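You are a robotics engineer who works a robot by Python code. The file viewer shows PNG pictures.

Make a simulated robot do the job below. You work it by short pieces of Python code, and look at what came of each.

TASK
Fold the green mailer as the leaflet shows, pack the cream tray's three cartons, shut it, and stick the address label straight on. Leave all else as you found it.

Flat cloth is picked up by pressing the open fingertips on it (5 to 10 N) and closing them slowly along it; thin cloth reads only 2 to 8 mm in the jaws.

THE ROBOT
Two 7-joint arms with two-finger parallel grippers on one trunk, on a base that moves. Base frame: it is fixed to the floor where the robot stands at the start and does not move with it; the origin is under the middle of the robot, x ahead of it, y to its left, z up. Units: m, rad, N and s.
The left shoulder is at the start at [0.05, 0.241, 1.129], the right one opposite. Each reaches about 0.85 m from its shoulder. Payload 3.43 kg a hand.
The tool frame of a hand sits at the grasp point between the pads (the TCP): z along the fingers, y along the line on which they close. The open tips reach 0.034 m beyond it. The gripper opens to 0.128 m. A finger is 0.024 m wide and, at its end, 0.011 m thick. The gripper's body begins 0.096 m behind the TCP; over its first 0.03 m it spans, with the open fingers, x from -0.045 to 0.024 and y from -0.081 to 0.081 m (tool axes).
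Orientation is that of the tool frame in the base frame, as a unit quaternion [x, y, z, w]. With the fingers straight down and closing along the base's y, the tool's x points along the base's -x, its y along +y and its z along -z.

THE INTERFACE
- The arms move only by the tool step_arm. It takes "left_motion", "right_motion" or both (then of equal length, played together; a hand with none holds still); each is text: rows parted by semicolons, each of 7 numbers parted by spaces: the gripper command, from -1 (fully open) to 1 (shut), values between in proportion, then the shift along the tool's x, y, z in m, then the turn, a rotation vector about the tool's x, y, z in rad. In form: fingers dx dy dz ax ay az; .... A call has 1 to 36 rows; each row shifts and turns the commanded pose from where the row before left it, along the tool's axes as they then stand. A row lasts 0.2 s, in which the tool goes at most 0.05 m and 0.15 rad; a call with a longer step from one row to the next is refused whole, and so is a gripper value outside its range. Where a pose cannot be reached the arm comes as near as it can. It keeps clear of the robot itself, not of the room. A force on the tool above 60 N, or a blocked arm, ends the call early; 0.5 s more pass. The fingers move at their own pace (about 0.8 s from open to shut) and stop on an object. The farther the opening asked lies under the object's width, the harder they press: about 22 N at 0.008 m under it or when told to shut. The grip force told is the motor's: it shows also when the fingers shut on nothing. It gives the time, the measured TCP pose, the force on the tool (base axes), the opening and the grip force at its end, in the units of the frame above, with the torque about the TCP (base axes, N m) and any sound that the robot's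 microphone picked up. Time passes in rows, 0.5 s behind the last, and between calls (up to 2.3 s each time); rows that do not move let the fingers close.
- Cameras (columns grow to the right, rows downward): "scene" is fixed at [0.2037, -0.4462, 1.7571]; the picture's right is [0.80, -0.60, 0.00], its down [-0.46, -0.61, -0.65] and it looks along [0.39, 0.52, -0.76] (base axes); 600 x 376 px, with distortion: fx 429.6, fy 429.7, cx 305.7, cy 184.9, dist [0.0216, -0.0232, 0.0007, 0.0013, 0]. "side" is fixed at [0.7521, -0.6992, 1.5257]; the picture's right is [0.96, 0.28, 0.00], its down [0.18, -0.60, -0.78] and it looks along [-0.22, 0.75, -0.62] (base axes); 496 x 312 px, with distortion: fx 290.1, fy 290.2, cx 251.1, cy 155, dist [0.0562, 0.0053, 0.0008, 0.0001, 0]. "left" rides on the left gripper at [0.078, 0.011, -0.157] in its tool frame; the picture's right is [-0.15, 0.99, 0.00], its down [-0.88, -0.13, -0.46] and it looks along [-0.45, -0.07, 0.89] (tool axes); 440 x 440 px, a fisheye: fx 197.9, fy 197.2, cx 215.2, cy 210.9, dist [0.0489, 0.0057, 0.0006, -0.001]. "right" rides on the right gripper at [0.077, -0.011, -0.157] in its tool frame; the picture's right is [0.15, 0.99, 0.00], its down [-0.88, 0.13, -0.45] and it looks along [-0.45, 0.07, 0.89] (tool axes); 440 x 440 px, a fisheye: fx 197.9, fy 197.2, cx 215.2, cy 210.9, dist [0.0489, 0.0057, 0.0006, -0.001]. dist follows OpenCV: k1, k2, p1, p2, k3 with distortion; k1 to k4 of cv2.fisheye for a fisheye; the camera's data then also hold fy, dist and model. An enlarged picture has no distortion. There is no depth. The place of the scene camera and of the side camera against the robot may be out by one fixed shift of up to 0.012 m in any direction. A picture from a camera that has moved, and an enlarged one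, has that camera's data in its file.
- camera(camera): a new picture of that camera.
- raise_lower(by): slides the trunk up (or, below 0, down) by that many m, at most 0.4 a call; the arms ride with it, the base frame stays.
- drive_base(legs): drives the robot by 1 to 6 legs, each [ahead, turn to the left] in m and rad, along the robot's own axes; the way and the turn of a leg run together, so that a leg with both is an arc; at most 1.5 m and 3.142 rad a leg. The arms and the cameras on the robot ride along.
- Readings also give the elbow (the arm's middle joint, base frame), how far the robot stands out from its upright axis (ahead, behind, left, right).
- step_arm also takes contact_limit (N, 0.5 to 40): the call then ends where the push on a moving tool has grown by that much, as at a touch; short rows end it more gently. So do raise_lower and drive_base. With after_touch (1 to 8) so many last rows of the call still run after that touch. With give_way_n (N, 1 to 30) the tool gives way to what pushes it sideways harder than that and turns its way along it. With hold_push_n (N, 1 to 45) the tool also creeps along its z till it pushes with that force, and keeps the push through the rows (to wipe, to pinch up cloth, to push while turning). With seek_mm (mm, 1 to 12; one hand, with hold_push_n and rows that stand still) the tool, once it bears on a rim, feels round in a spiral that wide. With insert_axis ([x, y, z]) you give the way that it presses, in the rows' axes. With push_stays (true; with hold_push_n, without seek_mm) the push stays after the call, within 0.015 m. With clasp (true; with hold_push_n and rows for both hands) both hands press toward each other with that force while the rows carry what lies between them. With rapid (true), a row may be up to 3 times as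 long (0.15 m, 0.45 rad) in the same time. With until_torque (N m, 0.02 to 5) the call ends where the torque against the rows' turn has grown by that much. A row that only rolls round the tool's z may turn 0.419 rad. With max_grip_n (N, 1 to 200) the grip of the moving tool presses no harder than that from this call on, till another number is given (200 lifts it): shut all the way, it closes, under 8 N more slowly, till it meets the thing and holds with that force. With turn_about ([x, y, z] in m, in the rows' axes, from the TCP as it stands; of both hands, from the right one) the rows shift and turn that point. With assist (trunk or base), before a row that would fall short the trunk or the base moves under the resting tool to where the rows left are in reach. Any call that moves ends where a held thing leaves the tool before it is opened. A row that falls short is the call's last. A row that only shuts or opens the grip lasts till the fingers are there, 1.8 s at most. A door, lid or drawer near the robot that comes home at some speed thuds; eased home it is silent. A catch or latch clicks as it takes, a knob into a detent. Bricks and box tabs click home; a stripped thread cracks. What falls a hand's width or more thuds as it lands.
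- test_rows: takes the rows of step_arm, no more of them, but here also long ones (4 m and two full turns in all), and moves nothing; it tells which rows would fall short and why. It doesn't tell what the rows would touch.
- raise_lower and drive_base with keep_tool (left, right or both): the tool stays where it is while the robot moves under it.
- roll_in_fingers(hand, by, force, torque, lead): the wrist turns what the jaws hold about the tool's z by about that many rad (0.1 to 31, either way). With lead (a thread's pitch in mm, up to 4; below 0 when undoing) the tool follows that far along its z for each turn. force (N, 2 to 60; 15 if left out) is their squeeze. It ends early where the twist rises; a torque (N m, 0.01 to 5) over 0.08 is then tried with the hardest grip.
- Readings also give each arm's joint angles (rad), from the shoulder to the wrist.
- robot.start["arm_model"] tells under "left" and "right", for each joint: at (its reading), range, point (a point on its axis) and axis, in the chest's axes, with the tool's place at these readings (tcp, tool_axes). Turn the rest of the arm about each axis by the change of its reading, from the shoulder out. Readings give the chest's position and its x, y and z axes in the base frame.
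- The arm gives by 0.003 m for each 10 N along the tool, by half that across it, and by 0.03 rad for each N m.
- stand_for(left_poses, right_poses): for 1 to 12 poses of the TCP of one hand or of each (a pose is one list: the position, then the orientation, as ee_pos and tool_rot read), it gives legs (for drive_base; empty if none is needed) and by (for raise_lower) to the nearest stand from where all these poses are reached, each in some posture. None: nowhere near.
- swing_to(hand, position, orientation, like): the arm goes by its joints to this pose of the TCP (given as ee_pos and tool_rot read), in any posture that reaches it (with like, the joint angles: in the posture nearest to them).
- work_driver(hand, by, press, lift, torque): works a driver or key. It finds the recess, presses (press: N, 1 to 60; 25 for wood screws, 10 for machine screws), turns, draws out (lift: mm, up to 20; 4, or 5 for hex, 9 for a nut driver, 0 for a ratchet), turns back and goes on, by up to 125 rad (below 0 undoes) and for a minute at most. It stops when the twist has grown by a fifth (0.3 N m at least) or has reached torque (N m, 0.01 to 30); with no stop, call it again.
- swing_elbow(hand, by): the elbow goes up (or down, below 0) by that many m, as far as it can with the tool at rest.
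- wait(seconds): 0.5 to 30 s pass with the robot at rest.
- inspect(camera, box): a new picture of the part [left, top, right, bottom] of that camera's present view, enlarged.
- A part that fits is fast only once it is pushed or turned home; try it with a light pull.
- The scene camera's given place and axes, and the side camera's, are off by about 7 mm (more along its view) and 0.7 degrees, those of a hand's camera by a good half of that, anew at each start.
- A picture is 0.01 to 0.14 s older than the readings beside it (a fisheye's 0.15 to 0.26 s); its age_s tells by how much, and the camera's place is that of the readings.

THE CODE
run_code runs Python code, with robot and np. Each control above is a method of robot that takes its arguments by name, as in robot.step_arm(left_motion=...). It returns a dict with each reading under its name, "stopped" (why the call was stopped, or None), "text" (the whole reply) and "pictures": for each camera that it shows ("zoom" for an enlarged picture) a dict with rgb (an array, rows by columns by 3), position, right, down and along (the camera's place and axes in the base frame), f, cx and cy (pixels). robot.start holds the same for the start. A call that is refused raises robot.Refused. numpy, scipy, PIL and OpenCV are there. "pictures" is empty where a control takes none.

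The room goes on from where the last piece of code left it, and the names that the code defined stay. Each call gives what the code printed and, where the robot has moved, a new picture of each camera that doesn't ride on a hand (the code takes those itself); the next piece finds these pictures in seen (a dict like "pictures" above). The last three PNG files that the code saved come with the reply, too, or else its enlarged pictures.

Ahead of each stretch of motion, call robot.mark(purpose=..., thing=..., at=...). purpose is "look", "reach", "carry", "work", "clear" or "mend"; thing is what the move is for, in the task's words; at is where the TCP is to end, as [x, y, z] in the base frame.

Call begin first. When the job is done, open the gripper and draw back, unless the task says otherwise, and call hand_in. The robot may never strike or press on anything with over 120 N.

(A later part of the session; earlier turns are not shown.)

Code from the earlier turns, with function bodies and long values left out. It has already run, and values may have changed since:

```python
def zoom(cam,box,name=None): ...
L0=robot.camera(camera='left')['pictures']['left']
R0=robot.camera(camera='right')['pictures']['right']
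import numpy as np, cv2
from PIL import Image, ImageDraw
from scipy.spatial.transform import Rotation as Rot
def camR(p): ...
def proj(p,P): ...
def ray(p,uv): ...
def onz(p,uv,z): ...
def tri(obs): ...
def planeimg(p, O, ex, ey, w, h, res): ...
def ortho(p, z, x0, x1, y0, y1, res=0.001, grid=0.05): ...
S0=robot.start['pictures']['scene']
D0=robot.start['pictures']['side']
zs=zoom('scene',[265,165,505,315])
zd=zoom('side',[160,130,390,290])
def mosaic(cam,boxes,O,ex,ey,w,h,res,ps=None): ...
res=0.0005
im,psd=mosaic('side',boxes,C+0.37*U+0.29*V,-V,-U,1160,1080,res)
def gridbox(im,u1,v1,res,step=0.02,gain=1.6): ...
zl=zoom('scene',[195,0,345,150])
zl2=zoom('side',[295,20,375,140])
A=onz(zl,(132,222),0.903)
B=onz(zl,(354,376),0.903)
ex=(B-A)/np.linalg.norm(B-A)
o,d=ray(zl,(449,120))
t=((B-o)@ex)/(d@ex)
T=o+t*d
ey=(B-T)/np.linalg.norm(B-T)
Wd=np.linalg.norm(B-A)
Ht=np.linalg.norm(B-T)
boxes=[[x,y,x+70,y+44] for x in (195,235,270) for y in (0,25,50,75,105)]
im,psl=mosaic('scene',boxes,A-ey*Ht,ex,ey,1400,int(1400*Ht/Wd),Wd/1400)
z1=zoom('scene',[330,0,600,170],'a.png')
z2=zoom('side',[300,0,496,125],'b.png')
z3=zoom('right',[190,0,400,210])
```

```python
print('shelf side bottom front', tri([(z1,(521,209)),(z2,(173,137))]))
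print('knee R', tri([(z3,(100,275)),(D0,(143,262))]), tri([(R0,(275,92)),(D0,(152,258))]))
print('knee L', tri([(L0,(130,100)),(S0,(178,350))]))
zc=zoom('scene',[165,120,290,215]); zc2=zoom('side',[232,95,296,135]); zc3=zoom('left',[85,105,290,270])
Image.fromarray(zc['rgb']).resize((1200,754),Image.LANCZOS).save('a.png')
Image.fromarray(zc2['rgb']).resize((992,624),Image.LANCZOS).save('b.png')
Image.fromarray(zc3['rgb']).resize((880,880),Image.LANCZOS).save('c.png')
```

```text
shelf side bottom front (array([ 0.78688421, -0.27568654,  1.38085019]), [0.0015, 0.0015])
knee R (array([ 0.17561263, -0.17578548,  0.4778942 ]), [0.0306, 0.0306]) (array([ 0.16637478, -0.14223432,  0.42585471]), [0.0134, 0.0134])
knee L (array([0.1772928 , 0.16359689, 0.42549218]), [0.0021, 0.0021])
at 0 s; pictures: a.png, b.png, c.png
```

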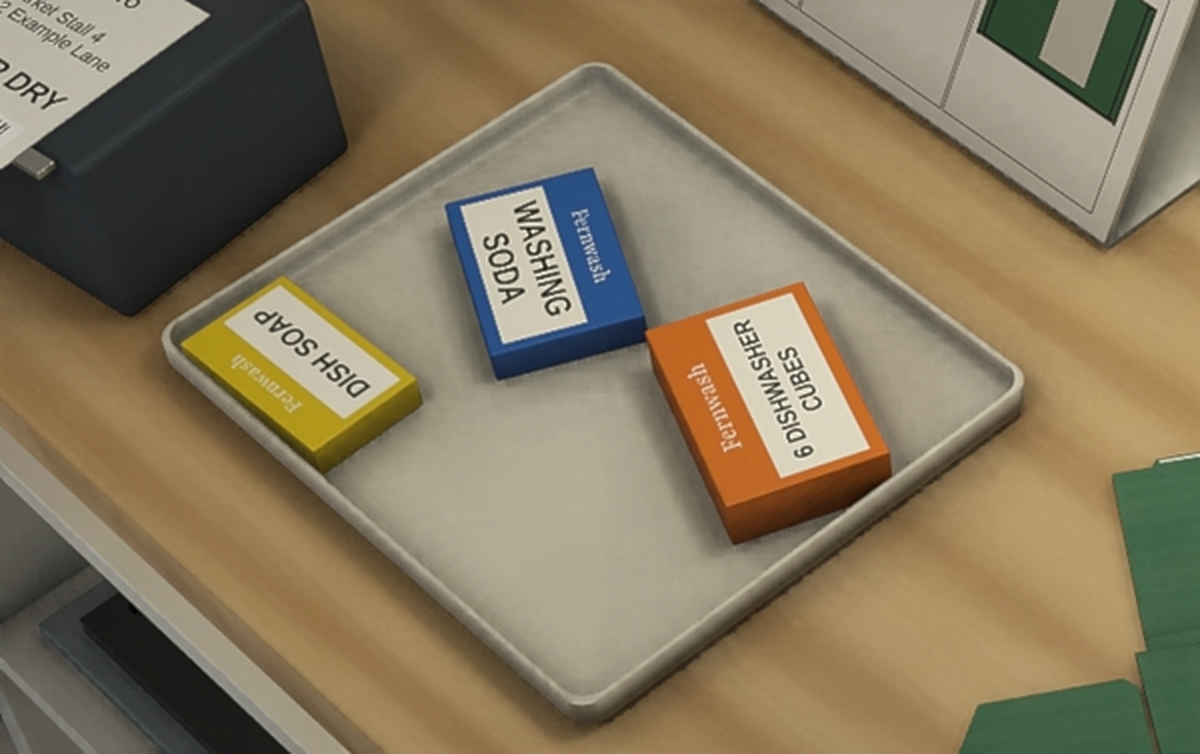

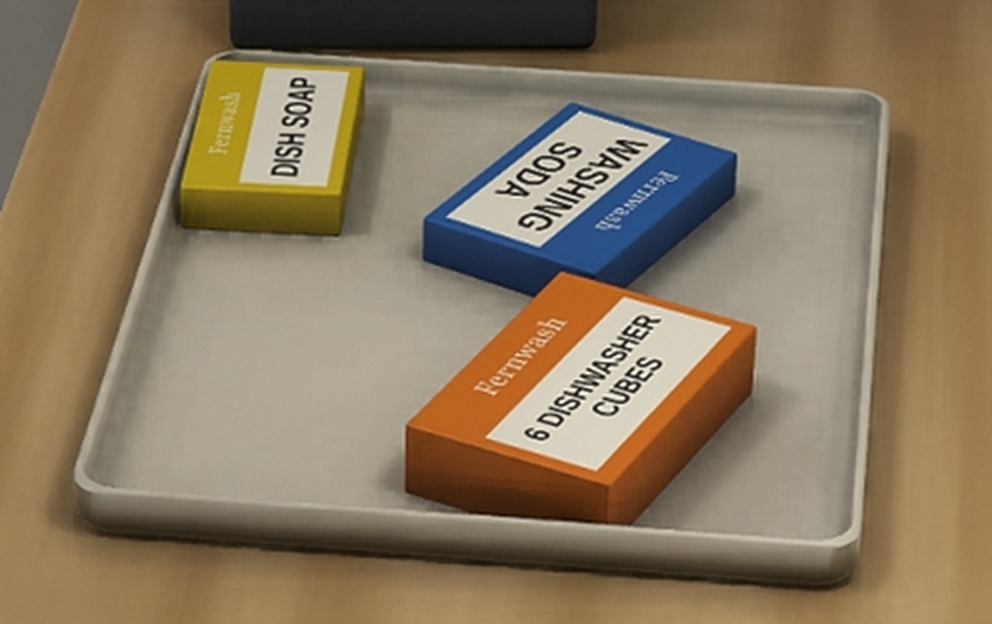

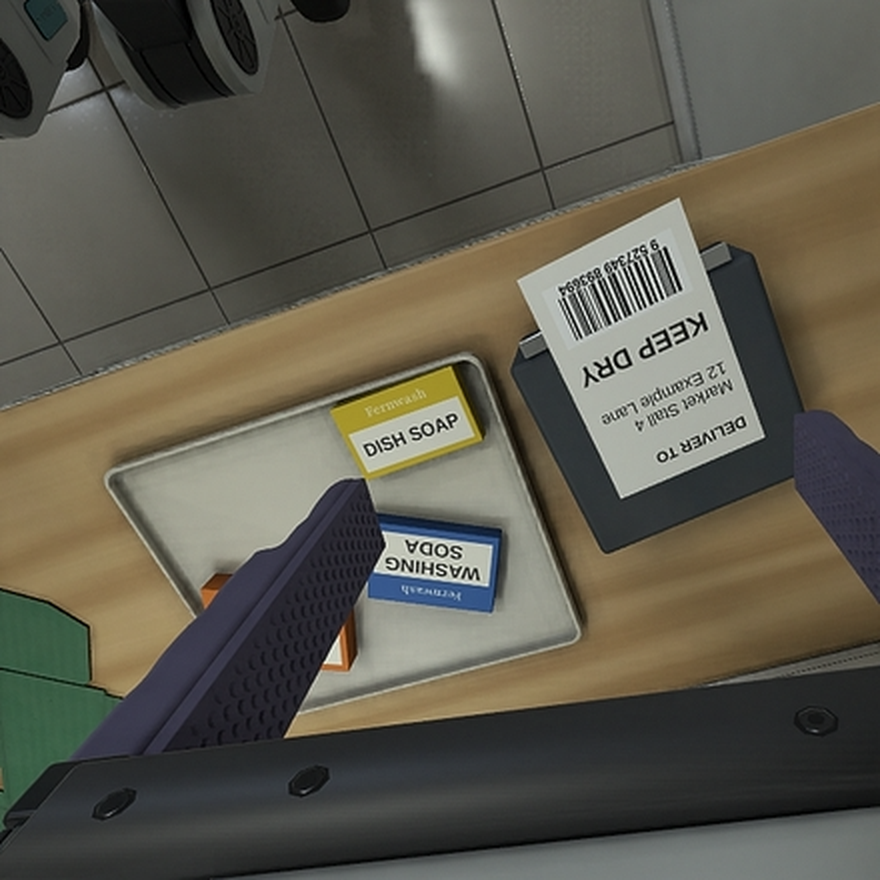

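```python
h2=lambda a:(np.array(a,float)+.5)/2-.5
cart={'yellow':[((181,346),(208,62),(451,366)),((283,276),(364,68),(482,431)),((415,378),(343,194),(364,477)),((313,451),(180,188),(331,405))],
'blue':[((446,204),(573,102),(501,530)),((592,168),(738,153),(492,611)),((645,315),(593,277),None),((493,355),(423,223),None)],
'orange':[((646,331),(561,271),None),((803,282),(756,326),(351,670)),((889,453),(608,485),None),((727,505),(406,427),None)]}
CART={}
for k,v in cart.items():
    Ps=[]
    for a,b,c in v:
        P,e=tri([(zc,h2(a)),(zc2,h2(b))]); s=''
        if c: 
            P3,e3=tri([(zc,h2(a)),(zc2,h2(b)),(zc3,h2(c))]); s=f'{P3.round(4)} {e3}'
        print(k,P.round(4),e,s); Ps.append(P)
    Ps=np.array(Ps); CART[k]=Ps; print(' sides',[round(np.linalg.norm(Ps[i]-Ps[(i+1)%4]),4) for i in range(4)],Ps.mean(0).round(4))
zlab=zoom('scene',[120,100,200,165]); zlab2=zoom('side',[225,62,305,135])
for a,b,c in [((117,196),(112,51),(680,198)),((302,67),(244,51),(765,437)),((405,126),(247,81),(620,498)),((220,263),(111,81),(517,279))]:
    print(tri([(zlab,a),(zc3,h2(c))]), tri([(zlab,a),(zlab2,b)]))
print(zlab2['rgb'].shape)
Image.fromarray(zlab2['rgb']).resize((992,624),Image.LANCZOS).save('b.png')
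```

```text
yellow [0.4006 0.3933 0.9218] [0.0028, 0.0028] [0.3962 0.4213 0.9014] [0.0115, 0.0075, 0.0067]
yellow [0.4435 0.4033 0.9211] [0.003, 0.003] [0.438  0.4307 0.9004] [0.0126, 0.0077, 0.0102]
yellow [0.4571 0.3347 0.9199] [0.003, 0.003] [0.4529 0.3584 0.9004] [0.0111, 0.0075, 0.0085]
yellow [0.4142 0.3248 0.9206] [0.0026, 0.0026] [0.4093 0.3514 0.8992] [0.012, 0.0077, 0.008]
 sides [np.float64(0.0441), np.float64(0.07), np.float64(0.044), np.float64(0.0698)] [0.4289 0.364  0.9208]
blue [0.5051 0.4003 0.9213] [0.0029, 0.0029] [0.501  0.4289 0.8988] [0.013, 0.0086, 0.0111]
blue [0.5552 0.3856 0.9209] [0.0029, 0.0029] [0.5535 0.4122 0.8994] [0.0115, 0.0085, 0.0092]
blue [0.5326 0.3121 0.9202] [0.0021, 0.0021] 
blue [0.4823 0.3269 0.9201] [0.0021, 0.0021] 
 sides [np.float64(0.0522), np.float64(0.0769), np.float64(0.0525), np.float64(0.0768)] [0.5188 0.3562 0.9206]
orange [0.5265 0.2992 0.9277] [0.0026, 0.0026] 
orange [0.5809 0.2868 0.9276] [0.0025, 0.0025] [0.5805 0.3123 0.905 ] [0.0116, 0.0089, 0.0088]
orange [0.5616 0.205  0.9268] [0.0025, 0.0025] 
orange [0.5076 0.2176 0.9265] [0.002, 0.002] 
 sides [np.float64(0.0558), np.float64(0.084), np.float64(0.0555), np.float64(0.0838)] [0.5442 0.2522 0.9272]
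(array([0.33520439, 0.54440606, 0.94731409]), [0.0065, 0.0065]) (array([0.32825636, 0.46665424, 1.00345703]), [0.0061, 0.0061])
(array([0.4459487 , 0.57924603, 0.94369141]), [0.0068, 0.0068]) (array([0.44474928, 0.5426831 , 0.97863406]), [0.0032, 0.0032])
(array([0.46666249, 0.50502779, 0.94567181]), [0.0066, 0.0066]) (array([0.46552268, 0.47603003, 0.97632534]), [0.0028, 0.0028])
(array([0.35594389, 0.47180812, 0.94685583]), [0.006, 0.006]) (array([0.34819088, 0.40535449, 0.99908561]), [0.0057, 0.0057])
(312, 496, 3)
at 0 s; pictures: b.png
```

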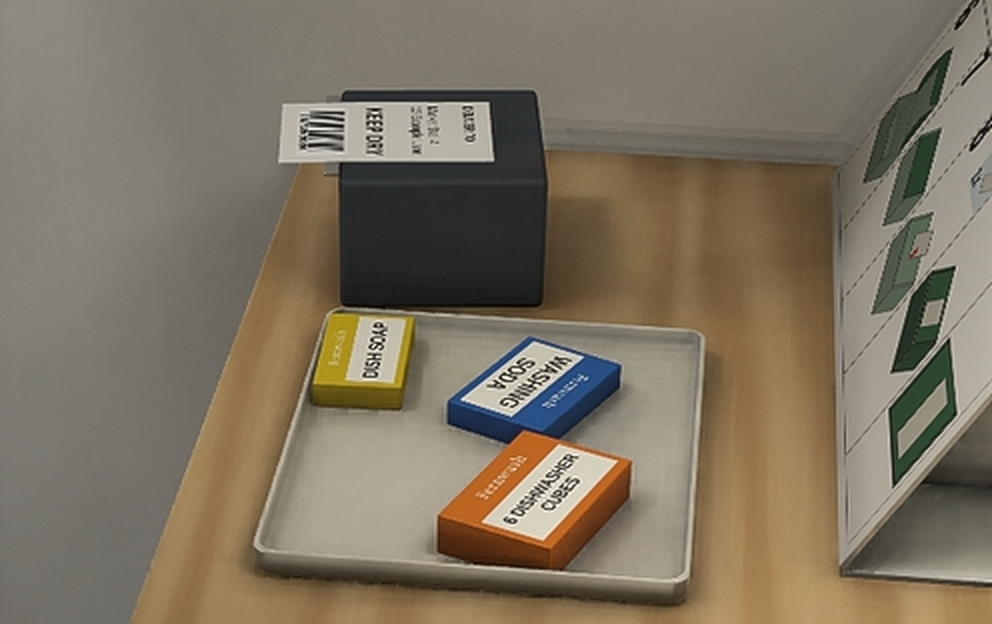

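```python
zr1=zoom('right',[195,140,375,280]); zl1=zoom('left',[0,185,115,310]); zr2=zoom('right',[355,180,440,260])
Image.fromarray(zr1['rgb']).resize((880,880),Image.LANCZOS).save('a.png')
Image.fromarray(zl1['rgb']).resize((880,880),Image.LANCZOS).save('b.png')
Image.fromarray(zr2['rgb']).resize((880,880),Image.LANCZOS).save('c.png')
for p in (zr1,zl1,zr2): print({k:(v if k!='rgb' else v.shape) for k,v in p.items()})
```

```text
{'position': array([ 0.3329, -0.3725,  1.3347]), 'right': array([-1.455e-01,  9.893e-01,  9.000e-04]), 'down': array([0.8812, 0.1293, 0.4546]), 'along': array([ 0.4497,  0.0669, -0.8907]), 'f': 382.9, 'cx': 40.7, 'cy': 222.3, 'age_s': 0.183, 'rgb': (440, 440, 3)}
{'position': array([0.322 , 0.5039, 1.2724]), 'right': array([1.457e-01, 9.893e-01, 4.000e-04]), 'down': array([ 0.8804, -0.1298,  0.4562]), 'along': array([ 0.4513, -0.0662, -0.8899]), 'f': 187.5, 'cx': 401.9, 'cy': 37.7, 'age_s': 0.219, 'rgb': (440, 440, 3)}
{'position': array([ 0.3329, -0.3725,  1.3347]), 'right': array([-1.455e-01,  9.893e-01,  9.000e-04]), 'down': array([0.8812, 0.1293, 0.4546]), 'along': array([ 0.4497,  0.0669, -0.8907]), 'f': 417.1, 'cx': -344.3, 'cy': 186.9, 'age_s': 0.183, 'rgb': (440, 440, 3)}
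at 0 s; pictures: a.png, b.png, c.png
```

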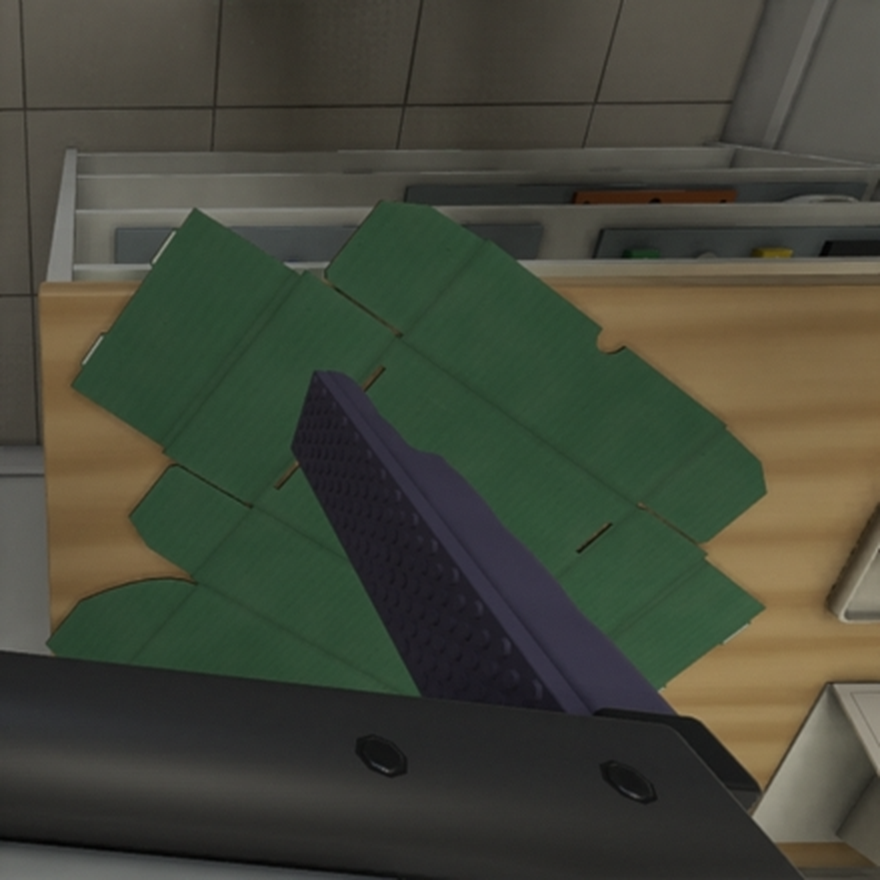

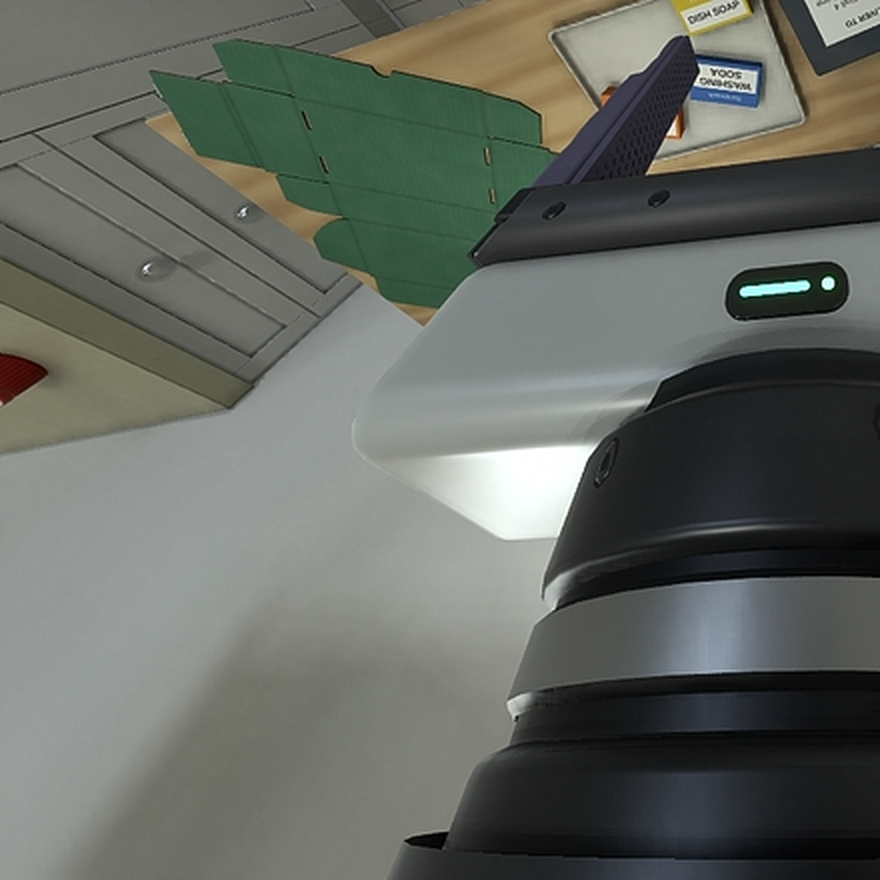

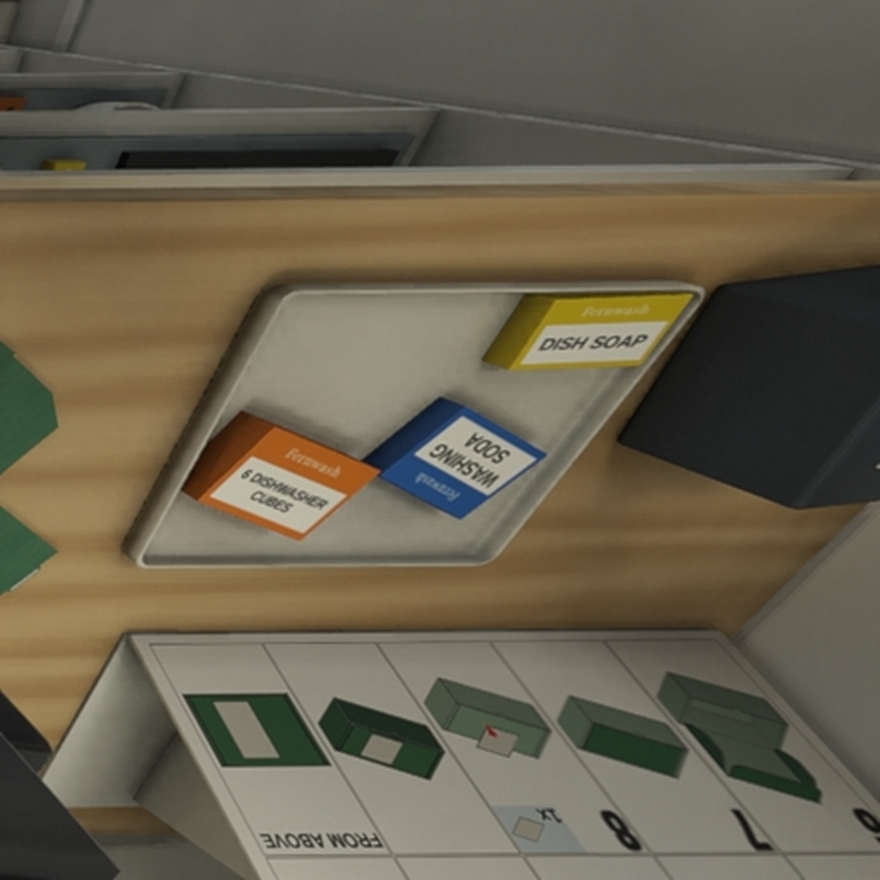

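```python
def toolpts(r,h,pts):
    R=Rot.from_quat(r[h+'_tool_rot']).as_matrix(); return np.array(r[h+'_ee_pos'])+np.array(pts)@R.T
def tipcorners(g):
    return [[x,s*(g/2+t),0.034] for s in(1,-1) for t in (0,0.011) for x in (0.012,-0.012)]
def mark(p,P,sc=2,name=None,txt=True,gain=1.0):
    im=Image.fromarray((p['rgb']*gain).clip(0,255).astype(np.uint8)); im=im.resize((im.width*sc,im.height*sc),Image.LANCZOS); d=ImageDraw.Draw(im)
    for i,uv in enumerate((proj(p,P)+.5)*sc-.5):
        d.ellipse([uv[0]-2,uv[1]-2,uv[0]+2,uv[1]+2],fill=(255,0,0))
        if txt: d.text((uv[0]+3,uv[1]),str(i),fill=(255,255,0))
    if name: im.save(name)
    return im
st=robot.start
zf1=zoom('side',[70,105,180,205]); zf2=zoom('side',[215,15,290,65]); zf3=zoom('scene',[110,55,200,120])
mark(zf1,toolpts(st,'right',tipcorners(.128)),name='a.png',gain=1.6); mark(zf2,toolpts(st,'left',tipcorners(.128)),name='b.png',gain=1.6); mark(zf3,toolpts(st,'left',tipcorners(.128)),name='c.png',gain=1.6)
print(((proj(zr1,toolpts(st,'right',tipcorners(.128)))+.5)*2-.5).round())
print(((proj(zc3,toolpts(st,'left',tipcorners(.128)))+.5)*2-.5).round())
```

```text
[[ 329.  379.]
 [ 304.  457.]
 [ 369.  384.]
 [ 342.  462.]
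 [-154.  310.]
 [-155.  395.]
 [-198.  304.]
 [-196.  390.]]
[[799. 428.]
 [799. 506.]
 [838. 422.]
 [837. 501.]
 [358. 491.]
 [380. 562.]
 [322. 496.]
 [346. 567.]]
at 0 s; pictures: a.png, b.png, c.png
```

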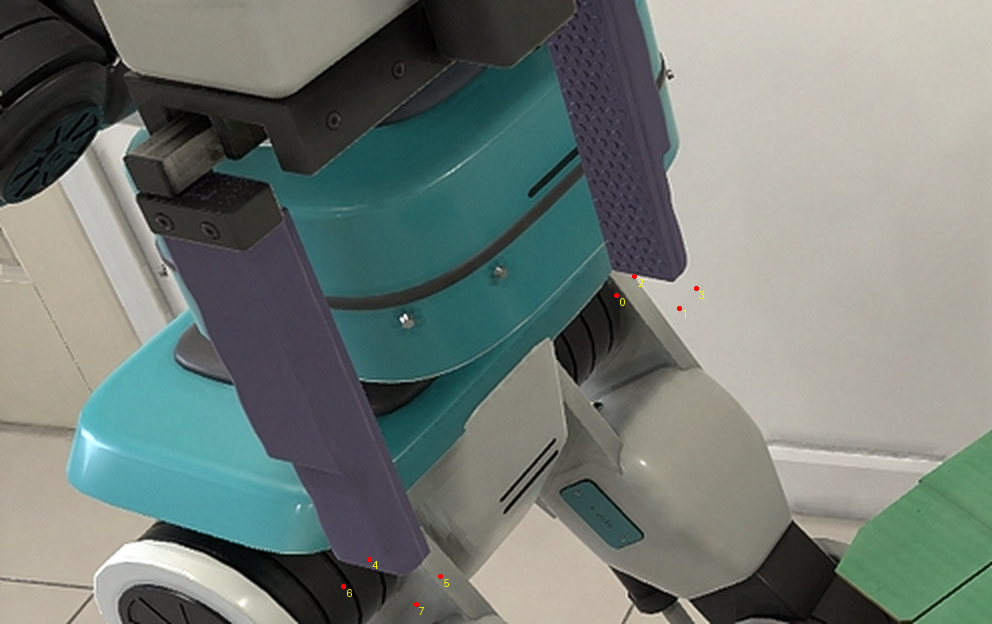

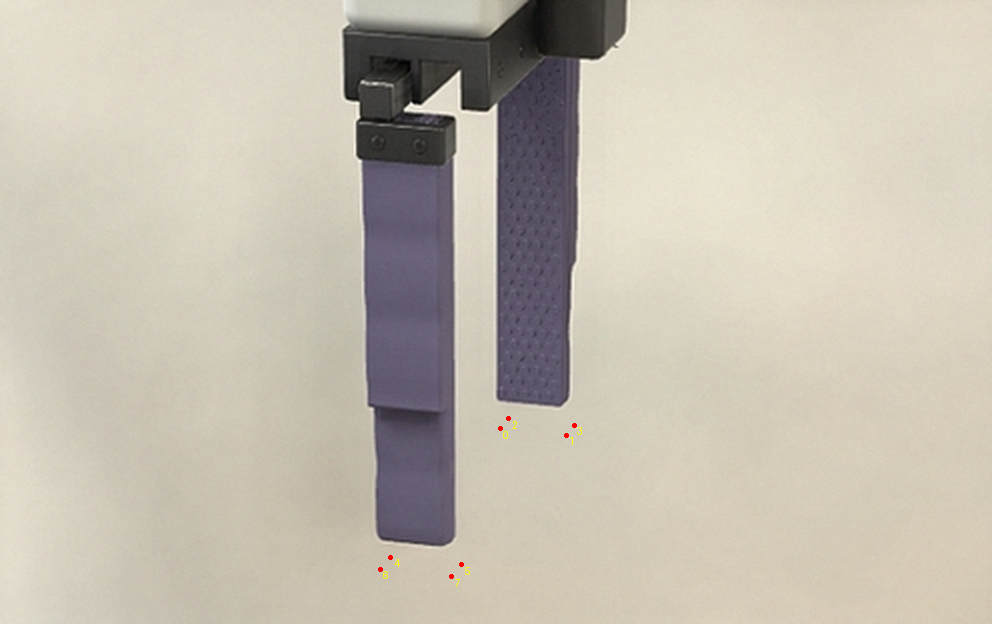

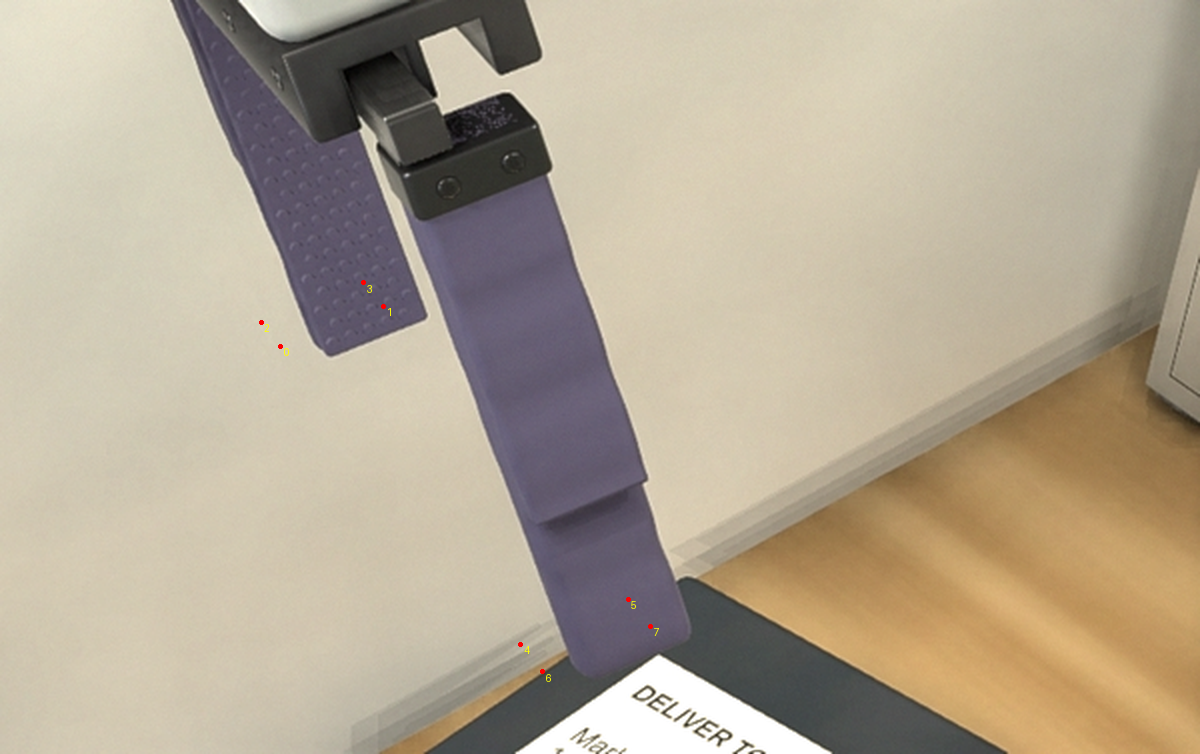

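```python
from scipy.optimize import least_squares
for p,c in [(zs,'scene'),(zd,'side'),(zc,'scene'),(zc2,'side'),(zc3,'left'),(zr1,'right'),(zl1,'left'),(zr2,'right'),(zf1,'side'),(zf2,'side'),(zf3,'scene'),(zlab,'scene'),(zlab2,'side'),(S0,'scene'),(D0,'side'),(L0,'left'),(R0,'right'),(zl,'scene'),(zl2,'side')]: p['cam']=c
CAL={c:np.zeros(6) for c in('scene','side','left','right')}
def cal(p,x=None):
    x=CAL[p['cam']] if x is None else x
    R=camR(p); q=dict(p); q['position']=np.array(p['position'])+x[:3]@R
    R2=Rot.from_rotvec(x[3:]).as_matrix()@R; q['right'],q['down'],q['along']=R2; return q
OBS={ # name: list of (picture, pixel in 2x picture)
'b_inLf':[(zs,(136,74)),(zd,(540,36)),(zr1,(766,607)),(zr2,(57,551))],
'b_inLb':[(zs,(373,35)),(zd,(658,92))],
'b_slotLf':[(zs,(252,300)),(zd,(457,128)),(zr1,(595,538)),(zl1,(488,157))],
'b_slotLb':[(zs,(400,272)),(zd,(529,166)),(zl1,(492,196))],
'b_slotRf':[(zs,(364,699)),(zd,(278,266)),(zl1,(307,120))],
'b_slotRb':[(zd,(352,317)),(zl1,(325,164))],
'b_flapL':[(zs,(768,111)),(zd,(806,254))],
'b_lidL':[(zs,(870,195)),(zd,(804,322))],
'b_inRf':[(zd,(86,377)),(zr1,(194,208)),(zl1,(149,71))],
'b_inRb':[(zd,(213,485)),(zr1,(72,385)),(zl1,(195,153))],
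'b_flapR':[(zd,(552,563)),(zr1,(47,644)),(zs,(1057,687))],
'b_earRb':[(zd,(379,450)),(zr1,(130,515))],
'b_earLf':[(zs,(51,221)),(zd,(432,52)),(zr1,(766,492)),(zl1,(541,115))],
'y1':[(zc,(283,276)),(zc2,(364,68)),(zc3,(482,431)),(zr2,(641,366))],
'y2':[(zc,(415,378)),(zc2,(343,194)),(zc3,(364,477)),(zr2,(507,370))],
'y3':[(zc,(313,451)),(zc2,(180,188)),(zc3,(331,405))],
'y0':[(zc,(181,346)),(zc2,(208,62)),(zc3,(451,366))],
'u0':[(zc,(446,204)),(zc2,(573,102)),(zc3,(501,530)),(zr2,(547,454))],
'u1':[(zc,(592,168)),(zc2,(738,153)),(zc3,(492,611)),(zr2,(461,519))],
'u2':[(zc,(645,315)),(zc2,(593,277))],
'u3':[(zc,(493,355)),(zc2,(423,223)),(zr2,(466,406))],
'o0':[(zc,(646,331)),(zc2,(561,271)),(zr2,(380,470))],
'o1':[(zc,(803,282)),(zc2,(756,326)),(zc3,(351,670)),(zr2,(302,541))],
'o2':[(zc,(889,453)),(zc2,(608,485)),(zr2,(198,502))],
'o3':[(zc,(727,505)),(zc2,(406,427)),(zr2,(273,424))],
'l0':[(zlab,(234.5,392.5)),(zlab2,(283,103)),(zc3,(680,198))],
'l1':[(zlab,(604.5,134.5)),(zlab2,(489,102)),(zc3,(765,437))],
'l2':[(zlab,(810.5,252.5)),(zlab2,(495,162)),(zc3,(620,498))],
'l3':[(zlab,(440.5,526.5)),(zlab2,(278,162)),(zc3,(517,279))]}
TR=toolpts(st,'right',tipcorners(.128)); TL=toolpts(st,'left',tipcorners(.128))
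ANCH=[(zf1,(610,269),TR[0]),(zf1,(675,281),TR[1]),(zf1,(430,551),TR[5]),(zf2,(498,401),TL[0]),(zf2,(563,407),TL[1]),(zf3,(330,357),TL[0]),(zf3,(428,317),TL[1]),
(zr1,(316,370),TR[0]),(zr1,(292,448),TR[1]),(zc3,(795,414),TL[0]),(zc3,(795,491),TL[1]),(zc3,(364,478),TL[4]),(zc3,(385,548),TL[5])]
ZB=None
def bundle():
    names=list(OBS); cams=list(CAL)
    x0=np.concatenate([np.concatenate([CAL[c] for c in cams]),[0.9],np.concatenate([tri([(cal(p),h2(uv)) for p,uv in OBS[n]])[0] for n in names])])
    def res(x):
        X={c:x[6*i:6*i+6] for i,c in enumerate(cams)}; zb=x[24]; P=x[25:].reshape(-1,3); r=[]; cache={}
        def cc(p):
            if id(p) not in cache: cache[id(p)]=cal(p,X[p['cam']])
            return cache[id(p)]
        for c in cams:
            s=(0.009,0.009) if c in('scene','side') else (0.003,0.005)
            r+=list(X[c][:3]/s[0])+list(X[c][3:]/s[1])
        for n,Pp in zip(names,P):
            for p,uv in OBS[n]: r+=list((proj(cc(p),Pp)[0]-h2(uv))/0.7)
            if n.startswith('b_'): r.append((Pp[2]-zb)/0.0005)
        for p,uv,Pp in ANCH:
            d=np.linalg.norm(Pp-p['position']); r+=list((proj(cc(p),Pp)[0]-h2(uv))/(0.0008*p['f']/d))
        if ZB: r.append((zb-ZB)/0.0005)
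        return np.array(r)
    s=least_squares(res,x0,loss='soft_l1',x_scale=0.01)
    for i,c in enumerate(cams): CAL[c]=s.x[6*i:6*i+6]; print(c,(CAL[c][:3]*1000).round(1),np.degrees(CAL[c][3:]).round(2))
    print('zb',s.x[24],'rms',np.sqrt(np.mean(s.fun**2)),np.abs(s.fun).max())
    return dict(zip(names,s.x[25:].reshape(-1,3))),s.x[24]
PT,zb=bundle()
for k,v in PT.items(): print(k,v.round(4))
```

```text
scene [ 4.6 -2.   0.5] [ 0.19  0.79 -0.39]
side [0.7 9.4 4.4] [-0.03  0.01 -0.1 ]
left [-0.6  2.7 -5.9] [ 0.55 -0.03 -0.21]
right [4.7 2.1 4.6] [ 0.06 -0.06 -0.09]
zb 0.8818797050363165 rms 0.8067617917695932 5.415493977196531
b_inLf [0.6245 0.1891 0.8818]
b_inLb [0.7429 0.1334 0.8819]
b_slotLf [0.5837 0.035  0.882 ]
b_slotLb [0.6521 0.0033 0.882 ]
b_slotRf [ 0.4942 -0.1593  0.8819]
b_slotRb [ 0.5628 -0.1906  0.8818]
b_flapL [ 0.8733 -0.0349  0.8818]
b_lidL [ 0.8733 -0.1052  0.8819]
b_inRf [ 0.4047 -0.2917  0.8817]
b_inRb [ 0.522  -0.345   0.8821]
b_flapR [ 0.7348 -0.3352  0.8818]
b_earRb [ 0.6137 -0.2914  0.8818]
b_earLf [0.5325 0.1355 0.8817]
y1 [0.4383 0.4315 0.898 ]
y2 [0.4525 0.3593 0.8974]
y3 [0.4083 0.3514 0.8969]
y0 [0.3945 0.4226 0.8979]
u0 [0.5014 0.429  0.8973]
u1 [0.553  0.4127 0.8977]
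u2 [0.5298 0.3364 0.8971]
u3 [0.4781 0.3521 0.8973]
o0 [0.5237 0.3232 0.9049]
o1 [0.5794 0.3111 0.9045]
o2 [0.5598 0.2255 0.9048]
o3 [0.5043 0.2386 0.9039]
l0 [0.3311 0.5446 0.9556]
l1 [0.4401 0.5765 0.9564]
l2 [0.4612 0.5044 0.9564]
l3 [0.3516 0.4722 0.9552]
at 0 s; pictures: none, as the robot has not moved
```

```python
for n in OBS:
    e=[(p['cam'],(proj(cal(p),PT[n])[0]-h2(uv)).round(1).tolist()) for p,uv in OBS[n]]
    if max(np.abs(x[1]).max() for x in e)>1.0: print(n,e)
for p,uv,Pp in ANCH: print(p['cam'],((proj(cal(p),Pp)[0]-h2(uv))*np.linalg.norm(Pp-p['position'])/p['f']*1000).round(1))
for p in psd: p['cam']='side'
C=np.mean([PT[k] for k in('b_slotLf','b_slotLb','b_slotRf','b_slotRb')],0); dv=PT['b_slotLf']+PT['b_slotLb']-PT['b_slotRf']-PT['b_slotRb']; a=np.arctan2(dv[1],dv[0])-np.pi/2
print(C,np.degrees(a))
U=np.array([np.cos(a),np.sin(a),0]); V=np.array([-np.sin(a),np.cos(a),0])
im,_=mosaic('side',None,C+0.37*U+0.29*V,-V,-U,1160,1080,res,ps=[cal(p) for p in psd])
gridbox(im,0.37,0.29,res).save('a.png')
for n,uv in dict(FR=(177,260),BR=(416,291)).items(): print(n,onz(cal(D0),uv,zb-.002))
for n,uv in dict(FL=(112,133),BR=(533,225)).items(): print(n,onz(cal(S0),uv,zb-.002))
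print(onz(cal(zr1),h2((40,283)),zb-.002),onz(cal(zr1),h2((879,277)),zb-.002),onz(cal(zr1),h2((50,630)),zb-.002))
z1['cam']='scene'; z2['cam']='side'
print('shelf', tri([(cal(z1),(521,209)),(cal(z2),(173,137))]))
```

```text
y1 [('scene', [0.0, -0.2]), ('side', [-0.6, -0.1]), ('left', [0.5, 3.8]), ('right', [-0.3, -0.5])]
y2 [('scene', [0.7, 0.0]), ('side', [-0.9, 0.4]), ('left', [1.7, 1.0]), ('right', [1.2, 0.1])]
y3 [('scene', [-0.7, 0.4]), ('side', [0.2, -0.0]), ('left', [-0.1, 1.1])]
y0 [('scene', [-0.1, -0.0]), ('side', [0.7, 0.0]), ('left', [-0.7, -1.2])]
u0 [('scene', [-0.5, -0.1]), ('side', [-0.2, 0.5]), ('left', [0.0, 3.6]), ('right', [0.1, 0.3])]
u3 [('scene', [-0.3, 1.0]), ('side', [0.3, -1.1]), ('right', [-0.7, 0.2])]
o2 [('scene', [0.2, -0.3]), ('side', [-0.1, -0.1]), ('right', [-0.2, -1.1])]
o3 [('scene', [-0.1, 1.4]), ('side', [0.2, 0.0]), ('right', [0.6, 0.9])]
l3 [('scene', [0.3, -0.3]), ('side', [-0.0, 0.3]), ('left', [-0.1, -1.1])]
side [0.2 0.2]
side [-0.6  0.3]
side [ 0.7 -0.9]
side [-0.5 -0.6]
side [-0.  -0.5]
scene [0.  0.1]
scene [ 0.9 -0.1]
right [-0.1 -0.5]
right [-0.3  0.2]
left [-0.4  0.2]
left [-0.2 -0.1]
left [ 0.3 -0.1]
left [ 0.7 -0.1]
[ 0.5732056  -0.077897    0.88193779] -24.72651050913862
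FR [ 0.47061323 -0.37442045  0.87987971]
BR [ 1.00427497 -0.2899188   0.87987971]
FL [0.30488394 0.6715685  0.87987971]
BR [ 1.00608303 -0.28801188  0.87987971]
[ 0.46052003 -0.37332974  0.87987971] [0.38482058 0.12197503 0.87987971] [ 0.72338671 -0.33395657  0.87987971]
shelf (array([ 0.78972878, -0.2713396 ,  1.37012221]), [0.0002, 0.0002])
at 0 s; pictures: a.png
```

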